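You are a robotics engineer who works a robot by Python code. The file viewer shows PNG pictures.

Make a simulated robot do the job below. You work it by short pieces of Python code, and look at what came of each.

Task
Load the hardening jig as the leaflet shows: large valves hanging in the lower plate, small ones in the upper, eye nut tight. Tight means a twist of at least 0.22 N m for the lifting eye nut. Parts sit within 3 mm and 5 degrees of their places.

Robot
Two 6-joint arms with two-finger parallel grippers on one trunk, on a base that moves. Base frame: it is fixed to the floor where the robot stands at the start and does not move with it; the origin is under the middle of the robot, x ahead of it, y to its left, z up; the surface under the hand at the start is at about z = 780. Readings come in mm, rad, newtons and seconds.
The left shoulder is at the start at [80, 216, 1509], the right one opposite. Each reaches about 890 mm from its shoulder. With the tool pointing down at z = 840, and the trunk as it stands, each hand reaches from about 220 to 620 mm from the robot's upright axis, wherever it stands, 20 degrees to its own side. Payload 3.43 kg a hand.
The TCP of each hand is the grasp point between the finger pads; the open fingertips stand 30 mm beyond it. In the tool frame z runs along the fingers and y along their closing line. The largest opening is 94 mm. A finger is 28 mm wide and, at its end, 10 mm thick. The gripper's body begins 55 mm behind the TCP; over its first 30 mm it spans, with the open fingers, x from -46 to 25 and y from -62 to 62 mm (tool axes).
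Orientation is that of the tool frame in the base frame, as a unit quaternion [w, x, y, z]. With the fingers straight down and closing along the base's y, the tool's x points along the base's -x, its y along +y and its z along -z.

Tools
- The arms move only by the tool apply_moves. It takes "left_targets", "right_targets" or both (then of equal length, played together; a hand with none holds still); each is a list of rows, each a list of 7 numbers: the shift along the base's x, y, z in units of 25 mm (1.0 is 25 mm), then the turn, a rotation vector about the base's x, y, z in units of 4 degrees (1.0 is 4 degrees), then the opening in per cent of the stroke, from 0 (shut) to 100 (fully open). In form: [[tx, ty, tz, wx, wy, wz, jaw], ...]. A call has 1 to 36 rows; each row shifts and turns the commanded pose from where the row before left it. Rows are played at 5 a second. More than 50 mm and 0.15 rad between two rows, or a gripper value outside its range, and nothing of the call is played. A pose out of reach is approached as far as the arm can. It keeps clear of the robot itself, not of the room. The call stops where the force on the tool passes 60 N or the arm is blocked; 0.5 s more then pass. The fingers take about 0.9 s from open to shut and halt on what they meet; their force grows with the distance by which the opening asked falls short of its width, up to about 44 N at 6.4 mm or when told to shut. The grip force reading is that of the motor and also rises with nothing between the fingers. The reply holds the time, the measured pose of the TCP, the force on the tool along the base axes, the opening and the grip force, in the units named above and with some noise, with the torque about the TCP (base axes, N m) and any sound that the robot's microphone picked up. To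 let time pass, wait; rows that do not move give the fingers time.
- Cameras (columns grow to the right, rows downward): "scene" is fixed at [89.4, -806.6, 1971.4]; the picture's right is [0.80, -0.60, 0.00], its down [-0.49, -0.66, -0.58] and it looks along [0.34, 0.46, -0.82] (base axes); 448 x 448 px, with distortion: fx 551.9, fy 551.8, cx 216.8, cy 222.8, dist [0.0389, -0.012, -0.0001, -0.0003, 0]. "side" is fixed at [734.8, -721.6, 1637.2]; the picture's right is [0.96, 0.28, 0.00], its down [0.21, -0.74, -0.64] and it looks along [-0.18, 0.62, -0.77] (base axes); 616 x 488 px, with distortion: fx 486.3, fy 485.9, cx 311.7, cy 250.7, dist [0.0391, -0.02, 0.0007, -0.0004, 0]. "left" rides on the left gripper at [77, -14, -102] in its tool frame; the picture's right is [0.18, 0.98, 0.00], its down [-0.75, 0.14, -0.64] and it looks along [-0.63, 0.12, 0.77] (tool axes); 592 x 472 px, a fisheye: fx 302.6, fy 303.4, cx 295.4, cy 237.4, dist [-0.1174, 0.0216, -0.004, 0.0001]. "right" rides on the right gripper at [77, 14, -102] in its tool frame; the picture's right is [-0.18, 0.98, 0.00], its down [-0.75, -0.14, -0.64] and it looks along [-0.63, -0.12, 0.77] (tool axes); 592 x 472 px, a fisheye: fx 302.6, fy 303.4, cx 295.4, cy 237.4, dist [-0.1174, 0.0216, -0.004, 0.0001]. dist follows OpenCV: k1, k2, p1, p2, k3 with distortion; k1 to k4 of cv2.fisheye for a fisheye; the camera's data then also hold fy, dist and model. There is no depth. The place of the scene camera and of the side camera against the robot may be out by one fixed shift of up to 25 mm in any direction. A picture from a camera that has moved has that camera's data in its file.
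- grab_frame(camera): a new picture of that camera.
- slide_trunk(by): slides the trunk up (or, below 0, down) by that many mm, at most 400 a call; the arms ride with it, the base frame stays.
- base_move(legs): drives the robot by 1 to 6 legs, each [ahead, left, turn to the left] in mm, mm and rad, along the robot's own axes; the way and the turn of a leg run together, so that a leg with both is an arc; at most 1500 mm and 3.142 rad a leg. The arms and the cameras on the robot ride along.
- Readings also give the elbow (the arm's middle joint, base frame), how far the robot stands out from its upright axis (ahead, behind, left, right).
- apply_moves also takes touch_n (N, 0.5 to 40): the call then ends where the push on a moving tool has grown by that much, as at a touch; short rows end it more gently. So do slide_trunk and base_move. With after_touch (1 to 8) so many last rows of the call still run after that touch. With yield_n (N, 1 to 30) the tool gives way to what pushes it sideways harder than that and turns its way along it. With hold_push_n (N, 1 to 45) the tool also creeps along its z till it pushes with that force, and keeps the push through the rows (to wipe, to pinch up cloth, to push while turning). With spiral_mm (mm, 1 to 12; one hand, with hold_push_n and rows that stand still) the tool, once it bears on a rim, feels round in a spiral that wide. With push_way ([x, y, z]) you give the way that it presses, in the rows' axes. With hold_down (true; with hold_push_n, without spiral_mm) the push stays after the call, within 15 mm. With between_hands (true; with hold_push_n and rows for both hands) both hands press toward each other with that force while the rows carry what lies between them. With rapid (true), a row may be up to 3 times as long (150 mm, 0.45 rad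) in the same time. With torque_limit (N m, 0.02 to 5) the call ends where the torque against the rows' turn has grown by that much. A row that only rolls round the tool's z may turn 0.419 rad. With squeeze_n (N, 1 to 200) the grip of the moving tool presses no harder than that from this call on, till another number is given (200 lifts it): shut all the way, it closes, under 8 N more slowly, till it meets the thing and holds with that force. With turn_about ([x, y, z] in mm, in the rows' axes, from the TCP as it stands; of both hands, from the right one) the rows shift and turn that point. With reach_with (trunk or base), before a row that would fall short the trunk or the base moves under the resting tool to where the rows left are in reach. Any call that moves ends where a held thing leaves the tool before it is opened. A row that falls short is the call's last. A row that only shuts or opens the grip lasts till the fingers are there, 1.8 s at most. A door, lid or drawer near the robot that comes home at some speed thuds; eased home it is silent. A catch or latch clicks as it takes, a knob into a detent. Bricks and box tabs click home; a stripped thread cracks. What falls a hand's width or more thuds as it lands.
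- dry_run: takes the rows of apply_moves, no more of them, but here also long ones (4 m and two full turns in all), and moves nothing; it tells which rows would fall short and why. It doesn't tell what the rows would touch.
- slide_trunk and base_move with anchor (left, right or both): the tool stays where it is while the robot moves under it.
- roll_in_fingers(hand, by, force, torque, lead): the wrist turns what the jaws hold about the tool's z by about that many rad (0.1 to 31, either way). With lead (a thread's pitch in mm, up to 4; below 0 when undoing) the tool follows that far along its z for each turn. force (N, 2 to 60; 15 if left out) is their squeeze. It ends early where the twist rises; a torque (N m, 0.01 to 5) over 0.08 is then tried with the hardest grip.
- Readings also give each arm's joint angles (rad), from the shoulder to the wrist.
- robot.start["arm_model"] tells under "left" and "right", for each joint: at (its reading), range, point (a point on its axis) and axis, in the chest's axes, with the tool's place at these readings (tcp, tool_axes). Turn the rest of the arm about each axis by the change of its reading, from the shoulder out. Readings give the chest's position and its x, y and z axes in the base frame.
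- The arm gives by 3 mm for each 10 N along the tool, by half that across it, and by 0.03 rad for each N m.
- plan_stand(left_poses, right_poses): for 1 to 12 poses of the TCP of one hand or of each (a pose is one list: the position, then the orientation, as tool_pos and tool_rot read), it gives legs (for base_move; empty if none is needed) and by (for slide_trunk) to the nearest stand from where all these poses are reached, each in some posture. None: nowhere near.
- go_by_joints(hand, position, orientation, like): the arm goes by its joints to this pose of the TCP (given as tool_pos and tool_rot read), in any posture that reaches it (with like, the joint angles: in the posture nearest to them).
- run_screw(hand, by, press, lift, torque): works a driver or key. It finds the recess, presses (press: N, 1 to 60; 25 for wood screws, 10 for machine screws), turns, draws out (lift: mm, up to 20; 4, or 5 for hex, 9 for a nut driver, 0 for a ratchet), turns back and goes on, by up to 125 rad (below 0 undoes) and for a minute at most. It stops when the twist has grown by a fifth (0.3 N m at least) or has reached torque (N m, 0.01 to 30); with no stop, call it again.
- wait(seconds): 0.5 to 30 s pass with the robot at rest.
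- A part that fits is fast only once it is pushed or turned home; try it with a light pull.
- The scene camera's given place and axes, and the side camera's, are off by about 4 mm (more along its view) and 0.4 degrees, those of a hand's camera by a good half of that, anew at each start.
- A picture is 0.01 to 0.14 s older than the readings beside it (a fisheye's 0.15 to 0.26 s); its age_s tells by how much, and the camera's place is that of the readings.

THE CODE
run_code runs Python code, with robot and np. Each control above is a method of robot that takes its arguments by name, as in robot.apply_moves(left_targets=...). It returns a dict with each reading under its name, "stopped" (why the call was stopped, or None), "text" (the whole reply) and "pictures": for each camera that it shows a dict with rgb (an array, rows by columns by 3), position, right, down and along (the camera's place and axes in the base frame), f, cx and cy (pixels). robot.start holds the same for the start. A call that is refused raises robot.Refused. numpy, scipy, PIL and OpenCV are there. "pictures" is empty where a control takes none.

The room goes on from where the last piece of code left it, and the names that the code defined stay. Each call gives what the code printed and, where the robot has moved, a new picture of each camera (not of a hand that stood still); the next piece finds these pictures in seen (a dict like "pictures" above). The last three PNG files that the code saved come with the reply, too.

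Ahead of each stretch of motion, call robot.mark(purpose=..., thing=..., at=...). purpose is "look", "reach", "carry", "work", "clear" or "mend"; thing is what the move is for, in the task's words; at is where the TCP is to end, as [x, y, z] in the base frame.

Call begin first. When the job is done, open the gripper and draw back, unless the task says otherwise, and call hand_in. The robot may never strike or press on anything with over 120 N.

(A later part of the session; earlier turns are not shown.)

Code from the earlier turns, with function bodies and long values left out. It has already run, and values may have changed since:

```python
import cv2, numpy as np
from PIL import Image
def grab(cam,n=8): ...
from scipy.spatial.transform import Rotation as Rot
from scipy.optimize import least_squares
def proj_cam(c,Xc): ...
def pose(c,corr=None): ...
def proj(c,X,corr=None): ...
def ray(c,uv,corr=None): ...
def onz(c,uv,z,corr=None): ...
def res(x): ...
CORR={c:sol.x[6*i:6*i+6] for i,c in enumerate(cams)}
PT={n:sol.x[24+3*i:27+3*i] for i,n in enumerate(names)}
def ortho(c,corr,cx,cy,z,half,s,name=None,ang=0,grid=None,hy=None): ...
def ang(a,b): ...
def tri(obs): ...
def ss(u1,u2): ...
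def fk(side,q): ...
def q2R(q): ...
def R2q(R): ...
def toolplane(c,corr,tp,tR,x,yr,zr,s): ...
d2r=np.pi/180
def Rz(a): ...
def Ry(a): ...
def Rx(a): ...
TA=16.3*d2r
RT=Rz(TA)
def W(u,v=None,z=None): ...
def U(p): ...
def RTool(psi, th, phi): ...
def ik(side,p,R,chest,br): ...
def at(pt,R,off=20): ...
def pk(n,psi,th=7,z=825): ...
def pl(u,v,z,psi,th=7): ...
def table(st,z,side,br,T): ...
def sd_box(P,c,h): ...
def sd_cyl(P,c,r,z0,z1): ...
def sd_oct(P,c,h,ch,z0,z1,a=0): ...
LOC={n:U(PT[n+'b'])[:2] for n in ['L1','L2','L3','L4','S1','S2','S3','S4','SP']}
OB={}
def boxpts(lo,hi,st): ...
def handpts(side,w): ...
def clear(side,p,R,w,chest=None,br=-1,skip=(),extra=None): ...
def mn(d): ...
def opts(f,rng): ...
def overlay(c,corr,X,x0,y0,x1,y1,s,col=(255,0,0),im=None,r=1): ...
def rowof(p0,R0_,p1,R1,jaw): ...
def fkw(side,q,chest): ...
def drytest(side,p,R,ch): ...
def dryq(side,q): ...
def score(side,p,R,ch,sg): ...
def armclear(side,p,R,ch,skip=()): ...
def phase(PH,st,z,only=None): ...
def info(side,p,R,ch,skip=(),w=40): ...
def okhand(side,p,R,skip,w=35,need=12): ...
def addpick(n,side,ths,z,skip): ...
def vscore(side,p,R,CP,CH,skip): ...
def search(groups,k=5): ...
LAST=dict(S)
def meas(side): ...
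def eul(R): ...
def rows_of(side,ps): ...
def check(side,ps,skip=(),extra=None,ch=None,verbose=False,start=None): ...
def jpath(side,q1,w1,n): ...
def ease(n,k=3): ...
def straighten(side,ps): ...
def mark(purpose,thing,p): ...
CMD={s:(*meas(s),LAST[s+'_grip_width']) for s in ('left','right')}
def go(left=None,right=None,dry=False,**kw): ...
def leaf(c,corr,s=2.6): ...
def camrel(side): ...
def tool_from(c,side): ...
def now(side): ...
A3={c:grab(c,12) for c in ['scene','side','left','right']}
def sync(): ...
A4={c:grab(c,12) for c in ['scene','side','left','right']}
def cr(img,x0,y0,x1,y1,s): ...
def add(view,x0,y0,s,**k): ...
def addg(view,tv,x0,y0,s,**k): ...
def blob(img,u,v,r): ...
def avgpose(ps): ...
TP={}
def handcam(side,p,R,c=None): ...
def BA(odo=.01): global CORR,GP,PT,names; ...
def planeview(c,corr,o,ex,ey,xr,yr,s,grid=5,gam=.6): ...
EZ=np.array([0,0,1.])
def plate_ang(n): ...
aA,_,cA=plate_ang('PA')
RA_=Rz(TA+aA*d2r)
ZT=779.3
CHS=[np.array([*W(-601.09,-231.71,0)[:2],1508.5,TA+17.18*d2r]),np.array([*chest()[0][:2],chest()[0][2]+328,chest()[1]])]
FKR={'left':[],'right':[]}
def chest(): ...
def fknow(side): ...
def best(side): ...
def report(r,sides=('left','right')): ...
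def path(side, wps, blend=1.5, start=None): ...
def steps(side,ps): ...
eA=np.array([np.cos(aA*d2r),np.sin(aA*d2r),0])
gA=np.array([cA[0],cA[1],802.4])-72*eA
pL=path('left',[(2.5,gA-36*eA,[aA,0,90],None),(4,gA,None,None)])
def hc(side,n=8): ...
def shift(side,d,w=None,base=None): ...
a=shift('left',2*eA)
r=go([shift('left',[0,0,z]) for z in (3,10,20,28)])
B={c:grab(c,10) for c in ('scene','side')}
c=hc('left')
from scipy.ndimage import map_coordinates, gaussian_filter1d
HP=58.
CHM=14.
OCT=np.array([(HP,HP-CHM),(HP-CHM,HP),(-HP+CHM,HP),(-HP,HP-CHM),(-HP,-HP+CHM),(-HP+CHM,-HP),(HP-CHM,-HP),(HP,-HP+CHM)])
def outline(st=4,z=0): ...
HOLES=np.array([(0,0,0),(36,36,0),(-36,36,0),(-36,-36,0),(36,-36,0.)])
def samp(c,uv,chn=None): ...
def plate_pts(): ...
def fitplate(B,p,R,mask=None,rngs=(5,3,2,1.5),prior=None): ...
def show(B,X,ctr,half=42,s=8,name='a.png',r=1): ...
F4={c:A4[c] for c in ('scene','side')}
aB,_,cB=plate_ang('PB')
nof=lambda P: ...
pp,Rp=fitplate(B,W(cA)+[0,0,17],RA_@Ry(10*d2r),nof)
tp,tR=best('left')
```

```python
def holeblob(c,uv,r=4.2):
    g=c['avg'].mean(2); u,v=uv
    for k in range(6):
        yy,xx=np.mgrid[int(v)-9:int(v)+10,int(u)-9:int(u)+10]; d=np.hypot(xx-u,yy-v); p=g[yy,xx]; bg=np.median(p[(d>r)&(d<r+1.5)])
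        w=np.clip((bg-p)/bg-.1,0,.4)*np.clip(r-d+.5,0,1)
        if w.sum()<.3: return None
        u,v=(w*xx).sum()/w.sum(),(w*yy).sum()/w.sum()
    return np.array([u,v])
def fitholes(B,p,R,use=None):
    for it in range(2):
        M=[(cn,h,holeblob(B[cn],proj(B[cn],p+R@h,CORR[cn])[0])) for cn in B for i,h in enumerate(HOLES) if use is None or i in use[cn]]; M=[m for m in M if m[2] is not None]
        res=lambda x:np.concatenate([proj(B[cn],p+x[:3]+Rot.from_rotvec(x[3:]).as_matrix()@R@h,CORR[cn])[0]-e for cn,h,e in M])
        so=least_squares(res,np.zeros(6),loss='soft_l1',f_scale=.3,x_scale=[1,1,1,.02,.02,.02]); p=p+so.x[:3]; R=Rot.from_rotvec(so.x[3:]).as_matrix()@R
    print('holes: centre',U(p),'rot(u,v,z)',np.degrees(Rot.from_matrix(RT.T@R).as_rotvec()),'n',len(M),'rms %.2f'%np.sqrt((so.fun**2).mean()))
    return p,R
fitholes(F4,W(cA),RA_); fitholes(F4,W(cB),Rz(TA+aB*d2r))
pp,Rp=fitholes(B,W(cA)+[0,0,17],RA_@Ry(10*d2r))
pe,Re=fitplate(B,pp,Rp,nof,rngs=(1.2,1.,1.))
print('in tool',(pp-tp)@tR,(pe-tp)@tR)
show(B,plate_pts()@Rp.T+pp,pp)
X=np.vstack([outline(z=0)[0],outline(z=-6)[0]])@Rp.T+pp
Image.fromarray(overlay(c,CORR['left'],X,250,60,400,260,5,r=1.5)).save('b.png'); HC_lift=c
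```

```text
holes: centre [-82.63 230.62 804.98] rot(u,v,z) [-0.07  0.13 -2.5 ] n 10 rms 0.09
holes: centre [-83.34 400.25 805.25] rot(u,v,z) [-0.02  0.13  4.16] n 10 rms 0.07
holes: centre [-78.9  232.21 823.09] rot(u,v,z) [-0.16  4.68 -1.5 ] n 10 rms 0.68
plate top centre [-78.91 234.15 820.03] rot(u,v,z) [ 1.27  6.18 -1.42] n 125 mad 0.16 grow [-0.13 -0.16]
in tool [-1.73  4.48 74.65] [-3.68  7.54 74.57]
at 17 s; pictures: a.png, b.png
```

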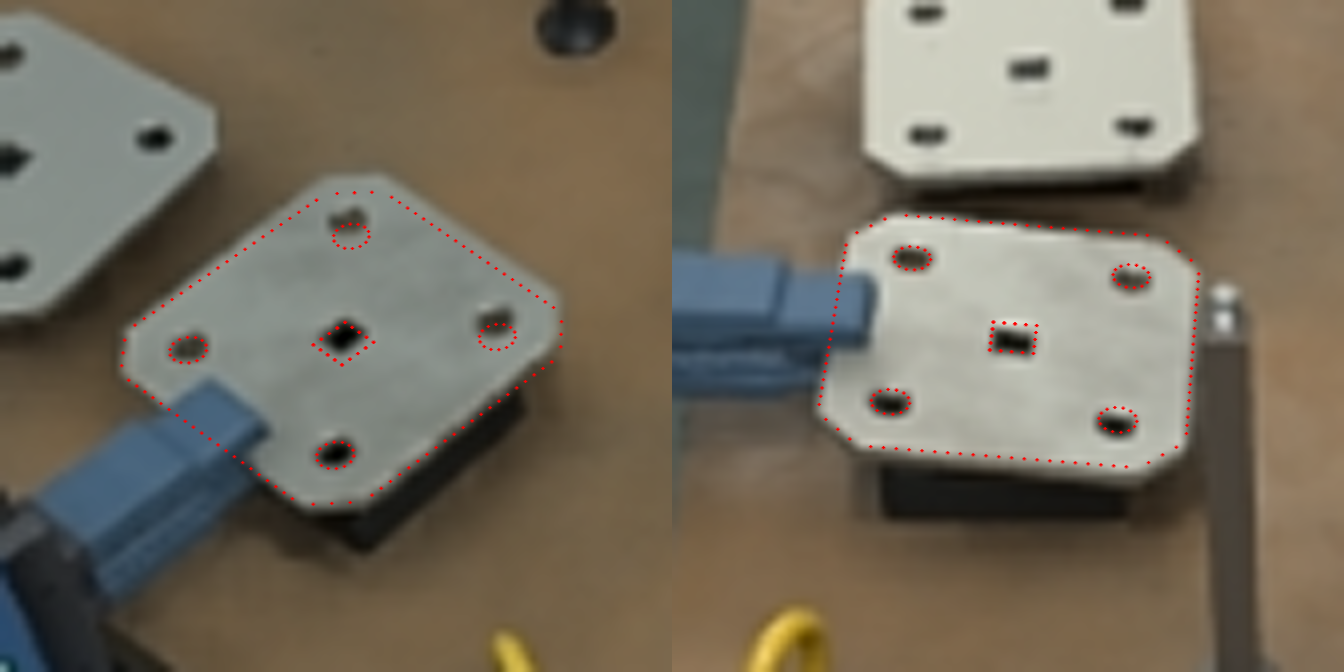

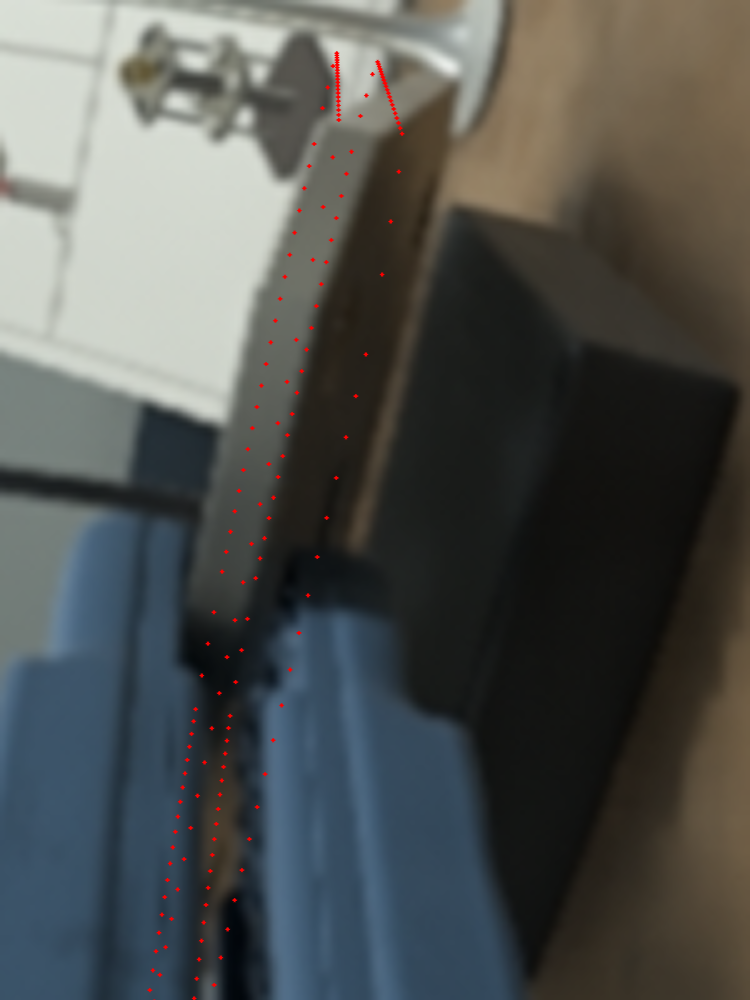

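```python
ims=[]
for i in range(3):
    Bi={cn:grab(cn,1) for cn in ('scene','side','left')}; print([Bi[k]['age_s'] for k in Bi],Bi['left']['position'])
    ims.append(np.hstack([cr(Bi['scene']['rgb'],35,145,115,210,5),cr(Bi['side']['rgb'],225,130,305,195,5),cv2.resize(Bi['left']['rgb'][60:255,220:460],(400,325))]))
Image.fromarray(np.vstack(ims)).save('a.png')
```

```text
[0.101, 0.13, 0.166] [215.3  80.5 842.4]
[0.101, 0.13, 0.166] [215.3  80.5 842.4]
[0.101, 0.13, 0.166] [215.3  80.5 842.4]
at 17 s; pictures: a.png
```

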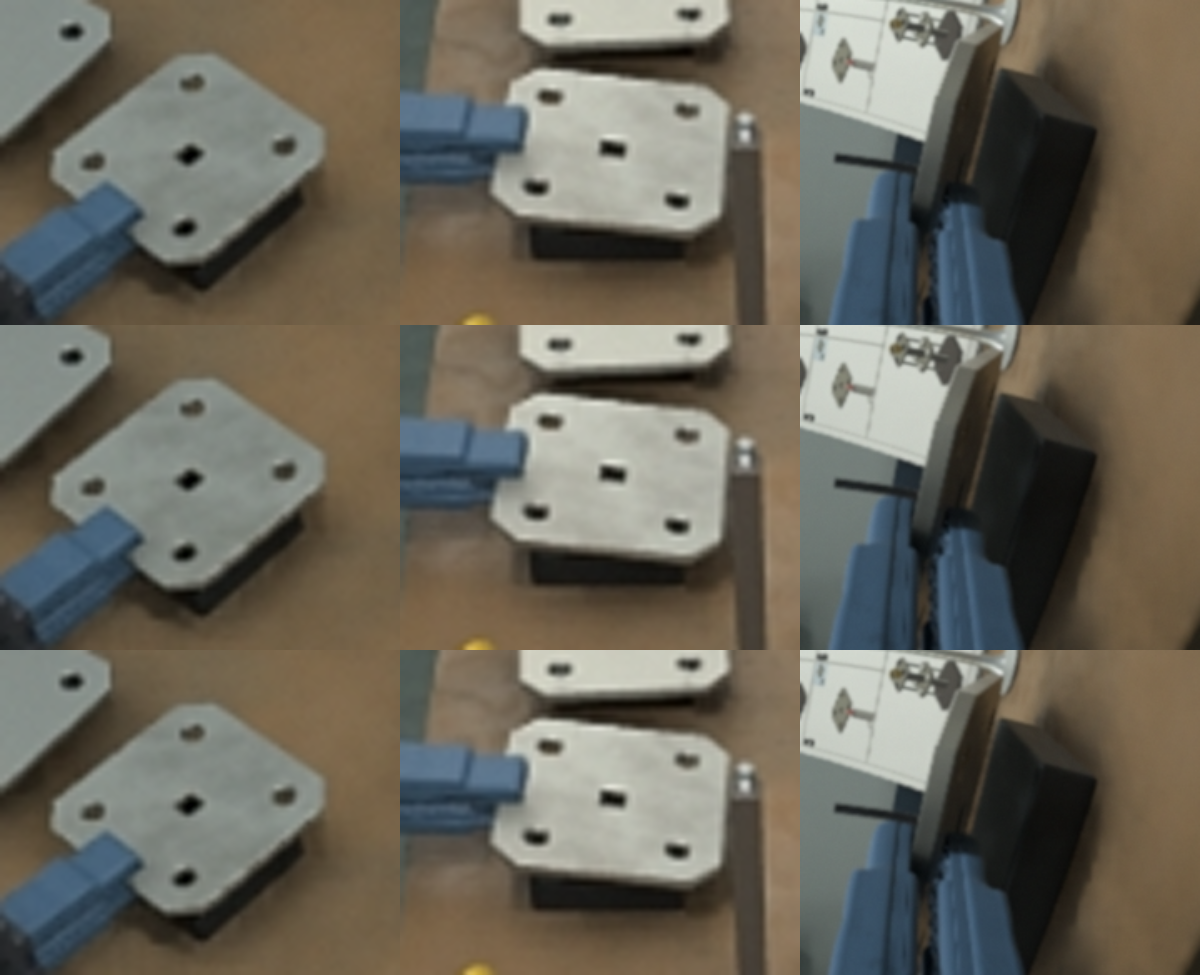

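```python
b0=CMD['left']
pL=[shift('left',-d*eA+[0,0,-z],w) for d,z,w in ((7,8,0),(17,16,0),(25,23,0),(27,27,0),(27,27,13),(27,27,13),(22,27,13),(13,27,13),(4,27,13),(0,27,13))]
mark('mend','lower plate',pL[-1][0]); r=go(pL)
B={c:grab(c,10) for c in ('scene','side')}
pp,Rp=fitholes(B,W(cA-22*eA),RA_); pe,Re=fitplate(B,pp,Rp,nof,rngs=(1.2,1.,1.))
tp,tR=best('left'); print('in tool',(pp-tp)@tR,(pe-tp)@tR)
show(B,plate_pts()@Rp.T+pp,pp);
```

```text
t 20.2 stopped None [] trunk 328.0
  left [-153.7   234.88  802.6 ] [-3.09  0.24 90.07] err [-1.23  0.44 -0.8 ] [ 0.08  0.23 -0.38] rd-fk [ 0.4 -0.6 -1.3] 
    w 13.0 gf 0.1 F [-0.33 -0.42 -1.  ] T [0.01 0.01 0.02]
holes: centre [-105.05  232.86  804.28] rot(u,v,z) [-2.   -1.63 -2.24] n 10 rms 0.44
plate top centre [-104.95  232.7   804.99] rot(u,v,z) [ 0.61  0.29 -2.01] n 161 mad 0.09 grow [ 0.01 -0.02]
in tool [-0.61 -1.88 48.69] [-0.45 -2.6  48.79]
at 20 s; pictures: scene, left, side, a.png
```

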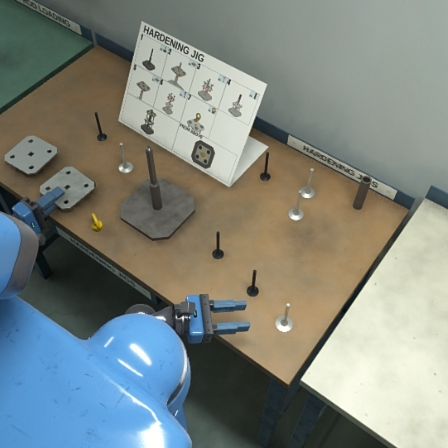

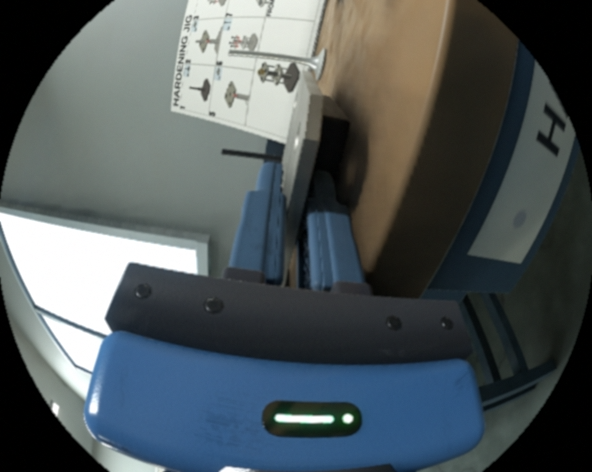

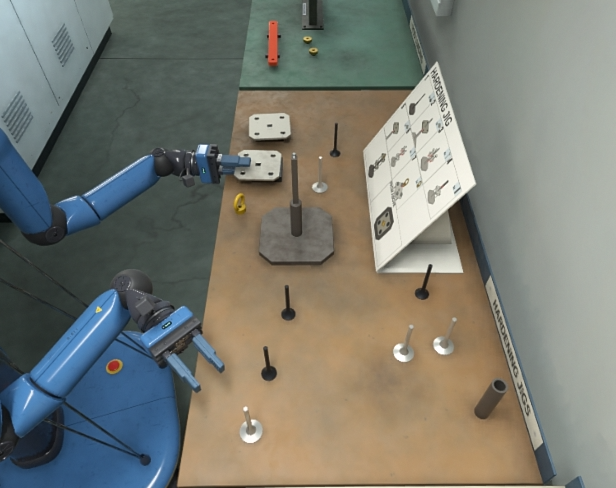

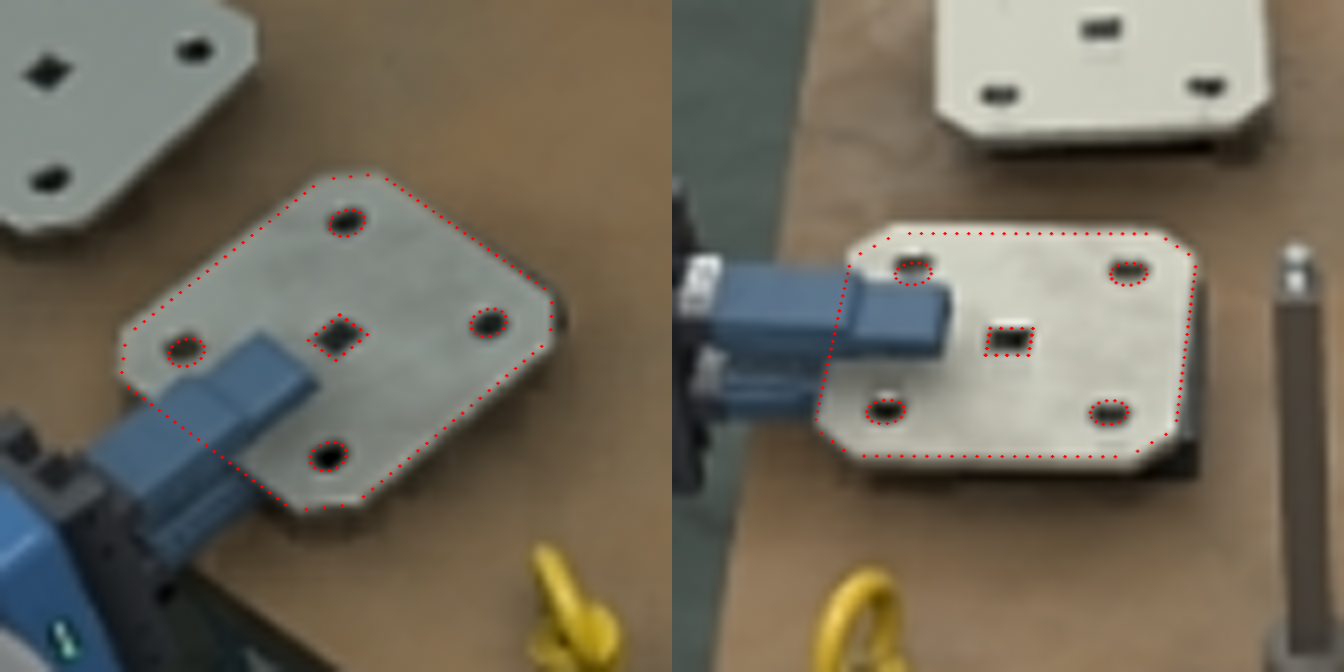

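```python
mark('reach','lower plate',CMD['left'][0])
r=go([shift('left',[0,0,0],0)]*2)
assert 2<r['left_grip_width']<8 and r['left_finger_force']>30
mark('carry','lower plate',W(-49.5,1,894))
r=go([shift('left',[0,0,z]) for z in (4,13,23,28)])
B={c:grab(c,10) for c in ('scene','side')}; c=hc('left')
pe,Re=fitplate(B,pe+[0,0,26],Re,nof,rngs=(2,1.2,1.,1.)); pp,Rp=fitholes(B,pe,Re,{'scene':[0,1,2,3,4],'side':[0,1,3,4]})
tp,tR=best('left'); print('in tool',(pp-tp)@tR,(pe-tp)@tR)
show(B,plate_pts()@Rp.T+pp,pp)
Image.fromarray(overlay(c,CORR['left'],np.vstack([outline(z=0)[0],outline(z=-6)[0]])@Rp.T+pp,250,60,400,260,4,r=1.)).save('b.png')
```

```text
t 21.2 stopped None [] trunk 328.0
  left [-153.33  234.74  803.01] [-2.55  0.22 89.97] err [-0.85  0.3  -0.39] [-0.02  0.22  0.16] rd-fk [ 0.8  0.4 -1.7] 
    w 10.1 gf 43.8 F [0.32 0.74 0.8 ] T [ 0.02 -0.08 -0.04]
Traceback (most recent call last):
  File "code35", line 4, in <module>
    assert 2<r['left_grip_width']<8 and r['left_finger_force']>30
           ^^^^^^^^^^^^^^^^^^^^^^^^^^^^^^^^^^^^^^^^^^^^^^^^^^^^^^
AssertionError
at 21 s; pictures: scene, side
```

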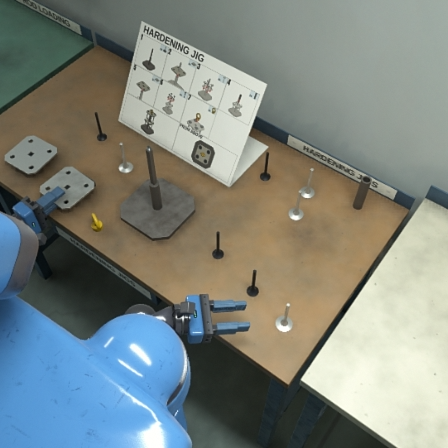

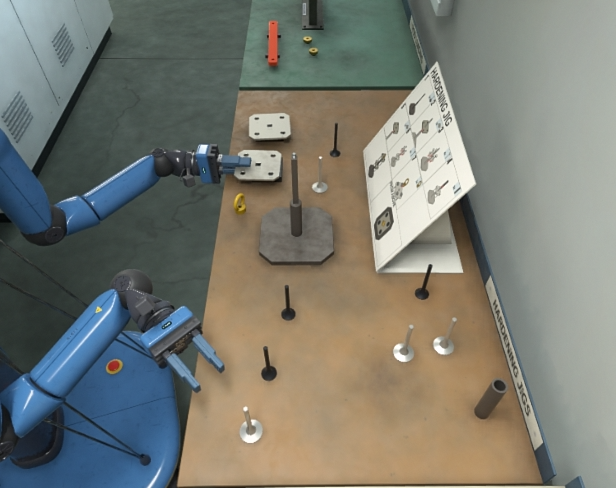

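```python
c=hc('left',12); tp,tR=best('left')
c4=handcam('right',TP['right4'][0],TP['right4'][1],A4['right']); c4l=handcam('left',TP['left4'][0],TP['left4'][1],A4['left'])
ims=[planeview(cc,CORR[s],p+R@[14,0,0],R[:,1],R[:,2],(-28,28),(-50,40),9) for cc,s,(p,R) in ((c,'left',(tp,tR)),(c4l,'left',TP['left4'][:2]),(c4,'right',TP['right4'][:2]))]
Image.fromarray(np.hstack(ims)).save('a.png')
p,R=TP['right3'][:2]
Image.fromarray(np.hstack([planeview(A3['scene'],CORR['scene'],p+R@[0,-20,0],R[:,0],R[:,2],(-25,25),(-50,40),8,gam=.8),planeview(A3['scene'],CORR['scene'],p+R@[13,0,0],R[:,1],R[:,2],(-40,40),(-50,40),8,gam=1),planeview(A3['side'],CORR['side'],p+R@[13,0,0],R[:,1],R[:,2],(-40,40),(-50,40),8,gam=1)])).save('b.png')
```

```text
at 21 s; pictures: a.png, b.png
```

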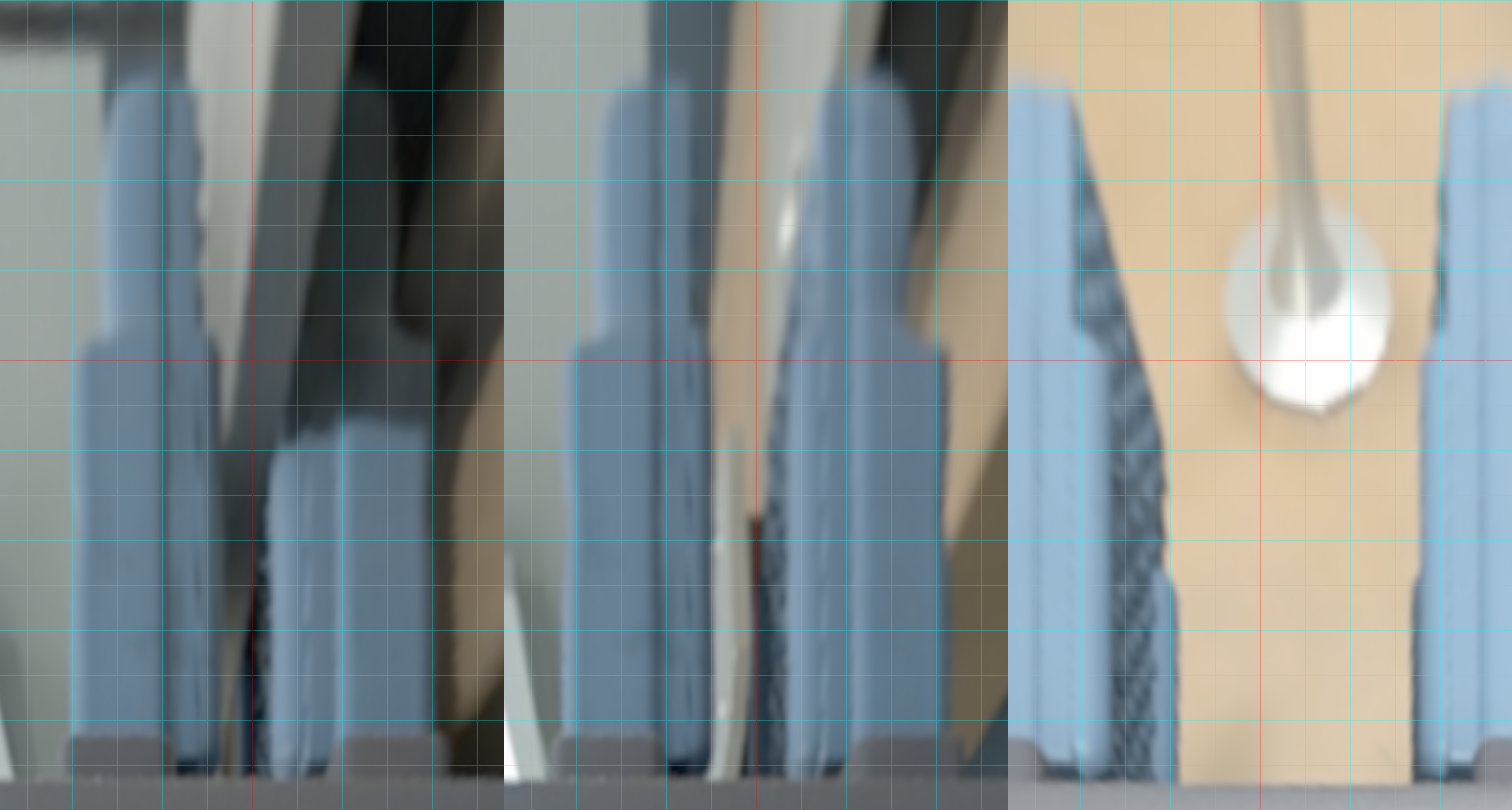

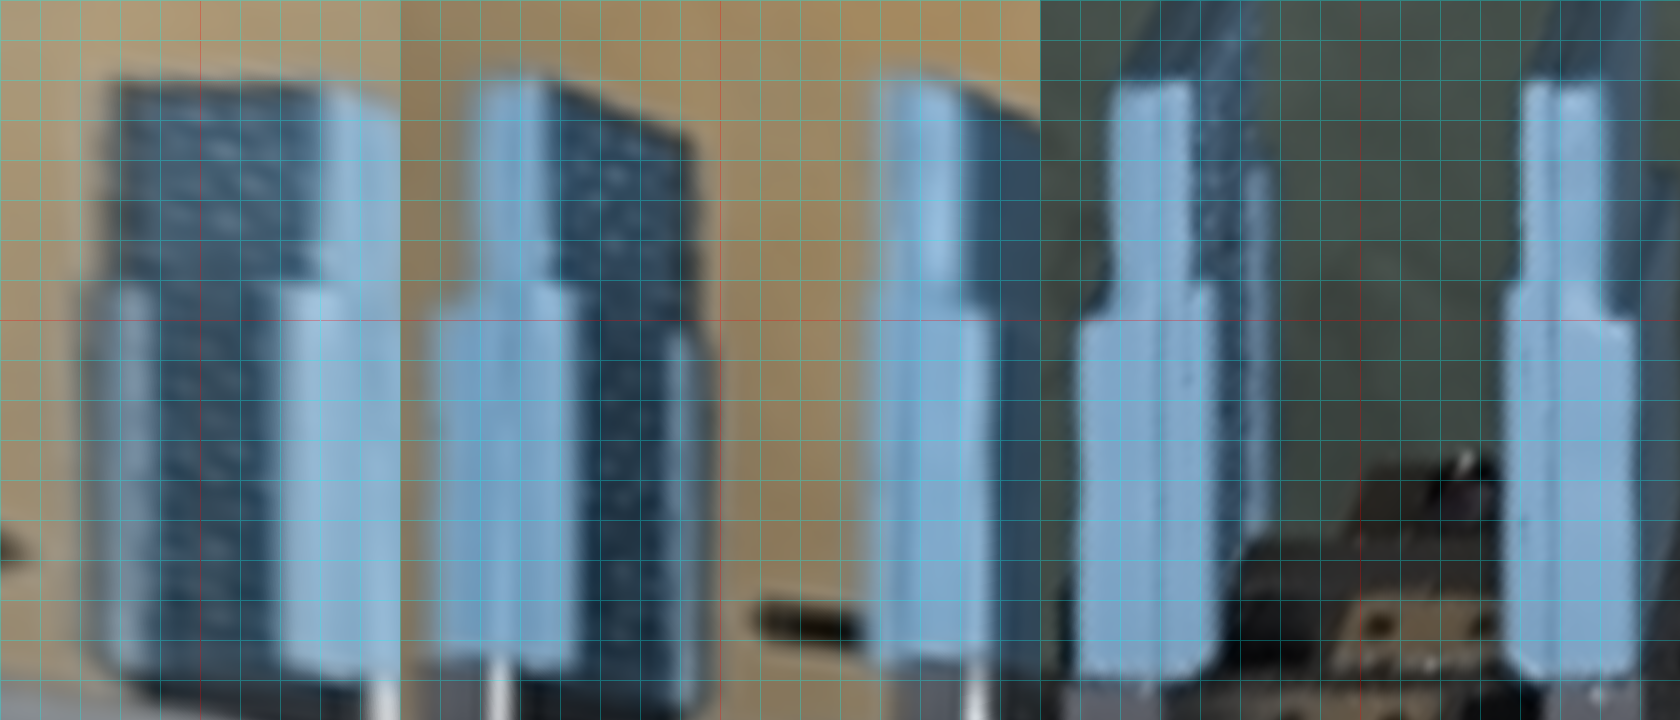

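```python
mark('carry','lower plate',W(-49.5,1,894))
r=go([shift('left',[0,0,z]) for z in (3,10,19,25,28)])
B={c:grab(c,10) for c in ('scene','side')}; c=hc('left')
pe,Re=fitplate(B,pe+[0,0,26],Re,nof,rngs=(2,1.2,1.,1.)); pp,Rp=fitholes(B,pe,Re,{'scene':[0,1,2,3,4],'side':[0,1,3,4]})
tp,tR=best('left'); print('in tool',(pp-tp)@tR,(pe-tp)@tR,[B[k]['age_s'] for k in B],c['age_s'])
show(B,plate_pts()@Rp.T+pp,pp)
Image.fromarray(overlay(c,CORR['left'],np.vstack([outline(z=0)[0],outline(z=-6)[0]])@Rp.T+pp,250,60,400,260,4,r=1.)).save('b.png')
```

```text
t 23.3 stopped None [] trunk 328.0
  left [-152.68  233.96  829.93] [-2.65  0.32 90.03] err [-0.2  -0.48 -1.47] [0.05 0.32 0.06] rd-fk [ 0.6  0.4 -1.3] 
    w 10.1 gf 44.3 F [-1.02  1.13 -5.9 ] T [-0.01  0.33  0.  ]
plate top centre [-103.58  232.38  831.24] rot(u,v,z) [ 0.7   1.27 -1.7 ] n 161 mad 0.13 grow [ 0.02 -0.06]
holes: centre [-104.02  232.65  830.91] rot(u,v,z) [-0.64  1.   -2.1 ] n 9 rms 0.51
in tool [-0.94 -1.25 48.66] [-0.69 -1.58 49.12] [0.114, 0.109] 0.179
at 23 s; pictures: scene, left, side, a.png, b.png
```

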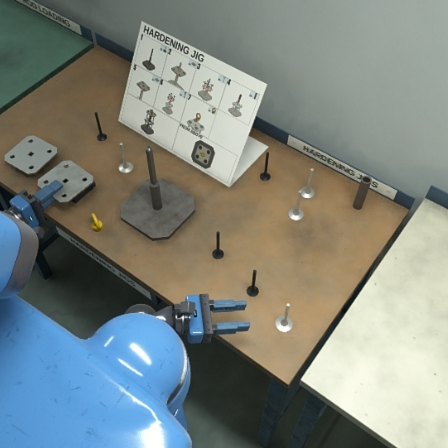

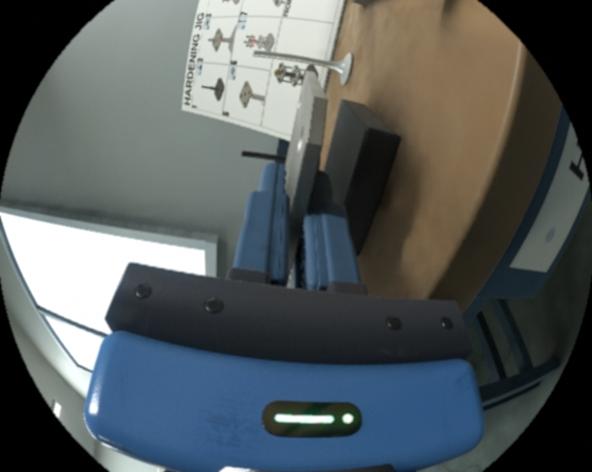

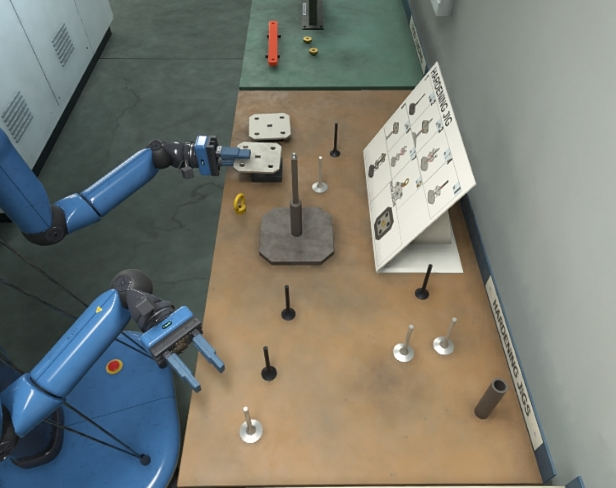

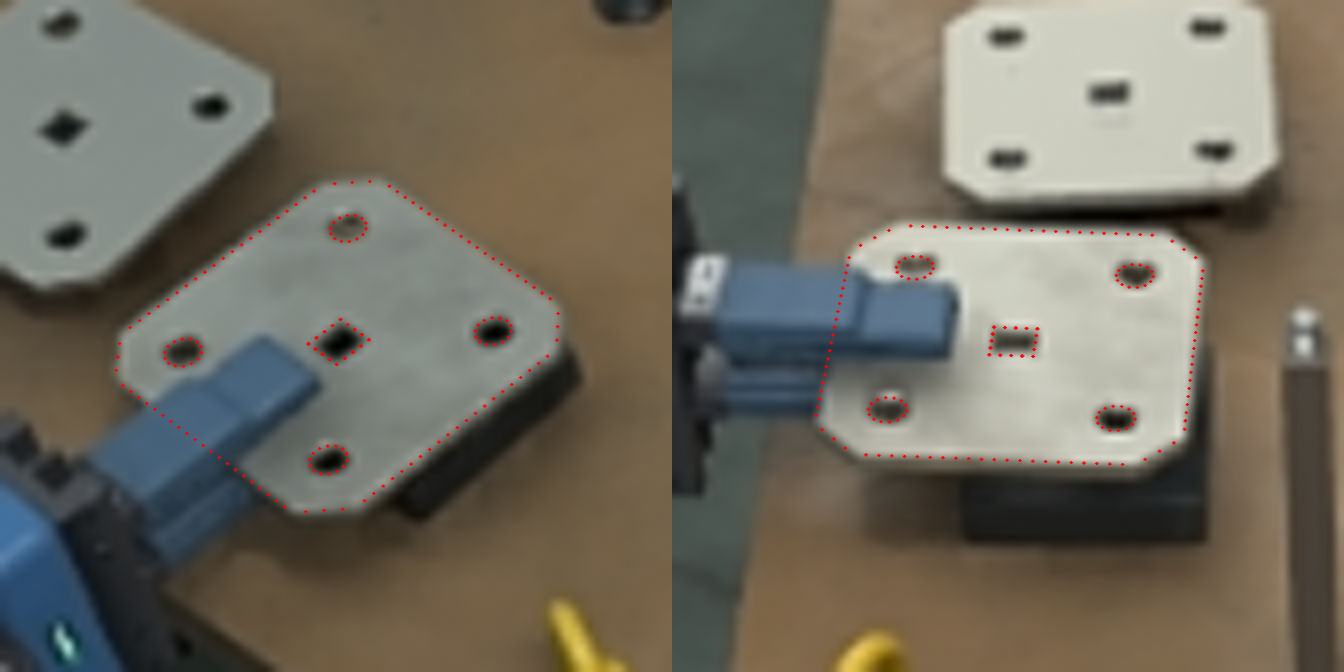

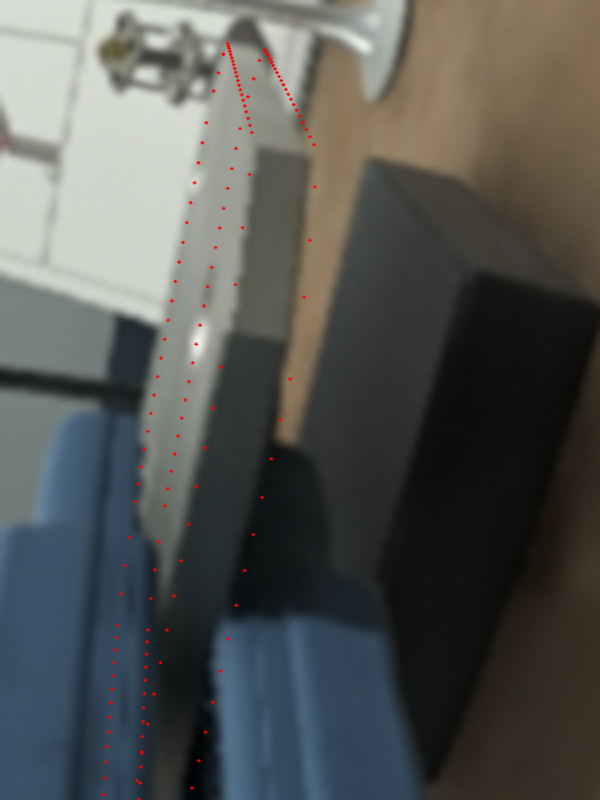

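```python
POST=np.array([-.8,1.0])
OB['post']=lambda P:np.minimum(sd_cyl(P,POST,13,791,891.5),sd_cyl(P,POST,8.5,891,1025))
OB['base']=lambda P:sd_oct(P,POST,84,29,ZT,792.3)
for k,cc in (('RA',cA),('RB',cB)): OB[k]=(lambda cc:lambda P:sd_oct(P,cc,40.5,0,ZT,799.5))(cc)
OB.pop('PA',None)
PLX=boxpts((-58,-3,-9),(58,4,107),6)
tg=np.array([POST[0]-49,POST[1]+.6-.6])
pL=path('left',[(2.5,[-140,205,900],None,None),(5,[-85,95,1046],[-.7,-1,90],None),(3,[*tg,1054],None,None),(1.2,[*tg,1037],None,None)],blend=2)
check('left',pL,extra=PLX); steps('left',pL)
check('left',[shift('left',[0,0,-z],base=pL[-1]) for z in range(10,141,10)],start=pL[-1])
mark('carry','lower plate',W(*tg,895)); r=go(pL)
B={c:grab(c,10) for c in ('scene','side')}; c=hc('left'); tp,tR=best('left')
pe,Re=fitplate(B,tp+tR@[-.7,-1.8,49],RT,nof,rngs=(2,1.2,1.,1.)); pp,Rp=fitholes(B,pe,Re,{'scene':[1,2,3,4],'side':[1,3,4]})
print('in tool',(pp-tp)@tR,(pe-tp)@tR,[B[k]['age_s'] for k in B],c['age_s'])
show(B,plate_pts()@Re.T+pe,pe,half=50,s=7)
def postpts():
    return np.array([W(POST[0]+a,POST[1]+b,z) for a in (-6,6) for b in (-6,6) for z in np.arange(892,1016,4.)])
Image.fromarray(overlay(c,CORR['left'],np.vstack([postpts(),np.vstack([outline(z=0)[0],outline(z=-6)[0]])@Re.T+pe]),250,40,560,260,4,r=1.)).save('b.png')
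```

```text
left 14 rows; min [-16.  -3. 103.   3. -50.  14.] max [ 29.   9. 132.  81. -46.  88.] step [6. 3. 5. 9. 2. 9.] D 345 481 j2m 16
   hand [('post', 9, 13), ('table', 16, 0), ('RA', 22, 0), ('nut', 54, 1)] arm []
   max step 37.4 mm 0.008 rad
left 14 rows; min [-16.  -2. 113.   3. -44.  84.] max [-16.   7. 128.   6. -20.  88.] step [0. 1. 1. 0. 2. 1.] D 369 440 j2m 47
   hand [('post', 6, 13), ('nut', 39, 13), ('base', 51, 13), ('table', 60, 13)] arm []
t 26.4 stopped None [] trunk 328.0
  left [ -50.52    1.11 1037.06] [-0.78 -1.01 89.96] err [-0.72  0.11  0.06] [-0.04 -0.01 -0.08] rd-fk [ 1.  -0.5 -0.5] 
    w 10.1 gf 44.3 F [-0.37  0.52 -5.3 ] T [-0.03  0.24  0.  ]
plate top centre [  -2.02    1.79 1039.21] rot(u,v,z) [ 0.4  -0.28 -0.09] n 115 mad 0.06 grow [-0.09 -0.14]
holes: centre [  -1.97    1.98 1039.27] rot(u,v,z) [-0.62  0.27  0.18] n 7 rms 0.33
in tool [-1.53 -1.35 48.57] [-1.34 -1.3  48.52] [0.129, 0.125] 0.161
at 26 s; pictures: scene, left, side, a.png, b.png
```

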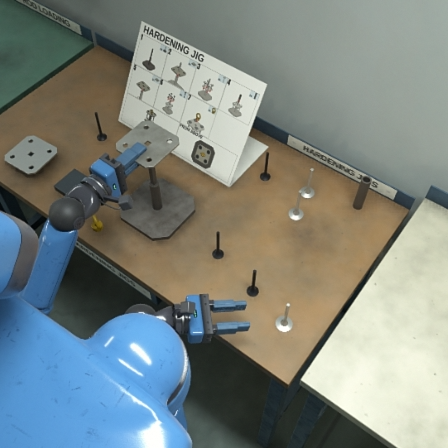

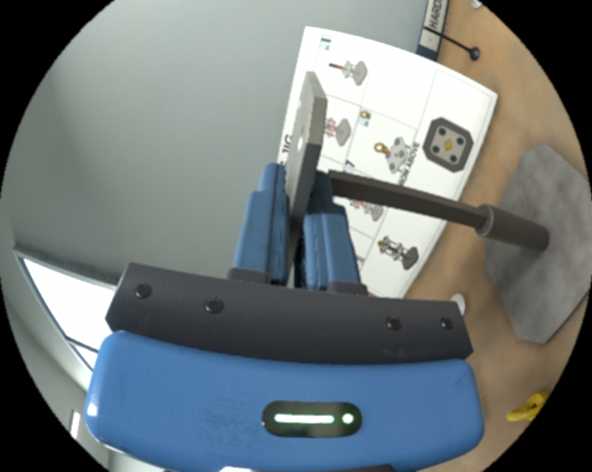

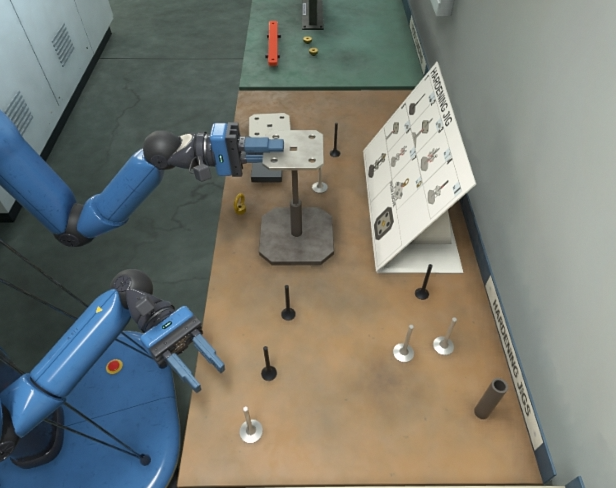

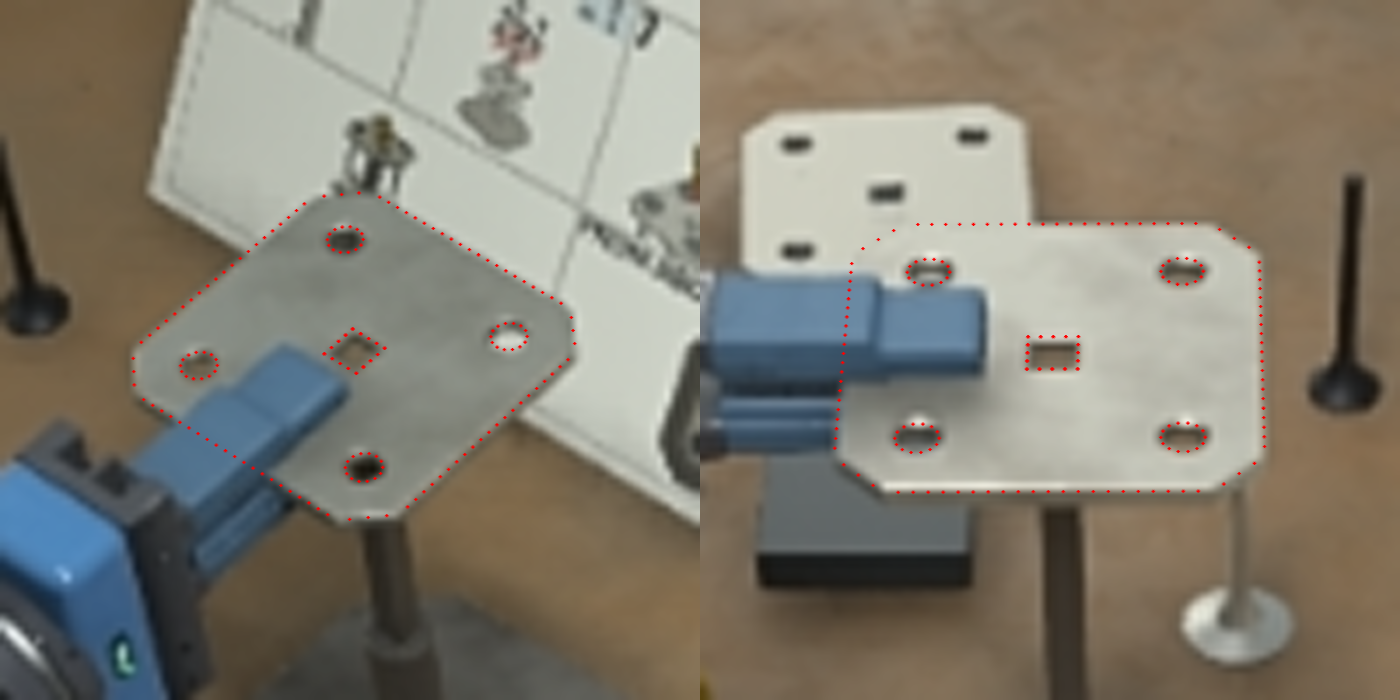

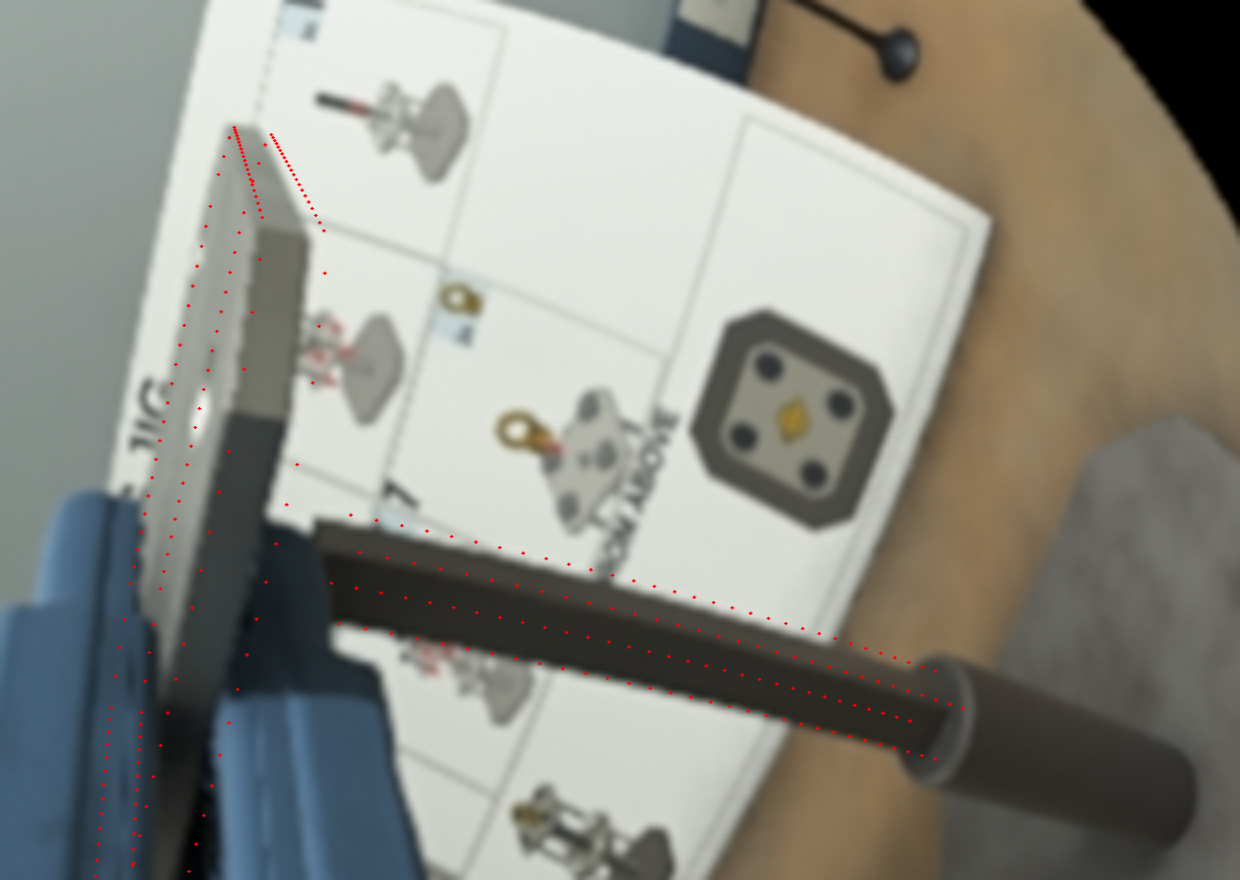

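```python
zs=np.cumsum([4,4.5,4,3,1.5,1.5,1.5,1.5,1.5,2,3,4])
pL=[shift('left',[1.0,.3,-z]) for z in zs]
r=go(pL,touch_n=3.5)
```

```text
t 29.1 stopped stopped in row 11 (left hand): the force on the tool changed by as much as was asked; the commanded pose now lies on the row's line, as far along as the tool got ["stopped in row 11 (left hand): the force on the tool changed by as much as was asked; the commanded pose now lies on the row's line, as far along as the tool got"] trunk 328.0
  left [ -49.71    1.24 1012.94] [-0.72 -0.88 89.93] err [-0.91 -0.06  7.94] [-0.07  0.13 -0.02] rd-fk [ 1.  -0.4 -0.7] 
    w 10.1 gf 44.4 F [-1.51  0.55 -6.7 ] T [-0.03  0.31  0.  ]
NOT COMPLETE
at 29 s; pictures: scene, left, side
```

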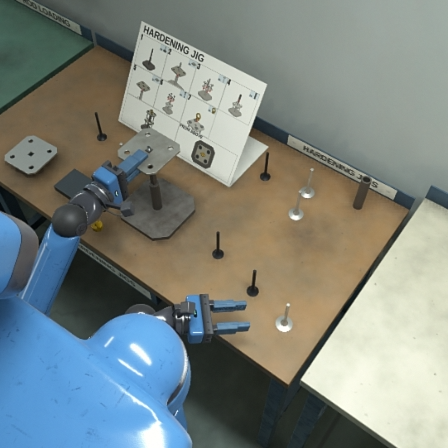

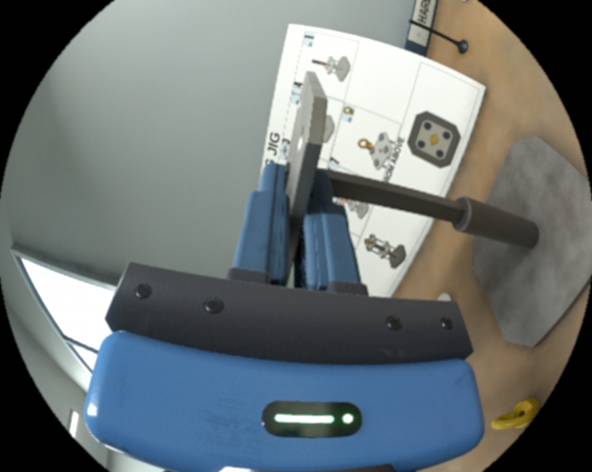

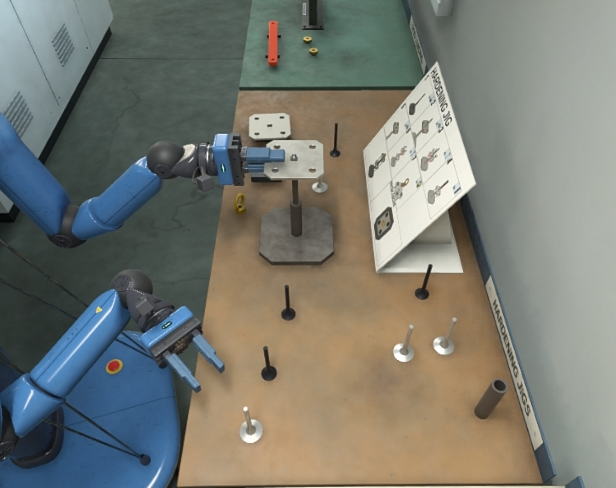

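```python
CMD['left']=(np.array([*pL[-1][0][:2],best('left')[0][2]]),pL[-1][1],0)
def go(left=None,right=None,dry=False,**kw):
    d={s:list(v) for s,v in (('left',left),('right',right)) if v is not None}; n=max(len(v) for v in d.values())
    for s in d: d[s]+= [d[s][-1]]*(n-len(d[s]))
    a={s+'_targets':rows_of(s,v) for s,v in d.items()}
    t=robot.dry_run(**a)['text']
    if dry: print('dry:',t); return
    if not t.startswith('every row'): raise RuntimeError(t)
    r=robot.apply_moves(**a,**kw); LAST.update({k:v for k,v in r.items() if k!='pictures'})
    ok=r['stopped'] is None and 'out of reach' not in r['text']
    for s in d:
        if ok: CMD[s]=d[s][-1]; continue
        p,R=best(s); ps=[CMD[s]]+d[s]; cand=[]
        for a_,b_ in zip(ps,ps[1:]):
            rv=Rot.from_matrix(b_[1]@a_[1].T).as_rotvec()
            for t in np.linspace(0,1,21):
                pp_=a_[0]+(b_[0]-a_[0])*t; RR=Rot.from_rotvec(rv*t).as_matrix()@a_[1]
                cand.append((np.linalg.norm(pp_-p)**2+(100*Rot.from_matrix(RR@R.T).magnitude())**2,(pp_,RR,b_[2])))
        CMD[s]=min(cand,key=lambda x:x[0])[1]
    report(r,list(d))
    if not ok: print('NOT COMPLETE')
    r['ok']=ok
    return r
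B={c:grab(c,10) for c in ('scene','side')}; tp,tR=best('left')
pe,Re=fitplate(B,tp+tR@[-.7,-1.8,49],RT,nof,rngs=(2,1.2,1.,1.))
show(B,plate_pts()@Re.T+pe,pe,half=22,s=14);
```

```text
plate top centre [  -1.22    1.26 1015.06] rot(u,v,z) [ 0.43 -0.12 -0.08] n 133 mad 0.06 grow [-0.08 -0.15]
at 29 s; pictures: a.png
```

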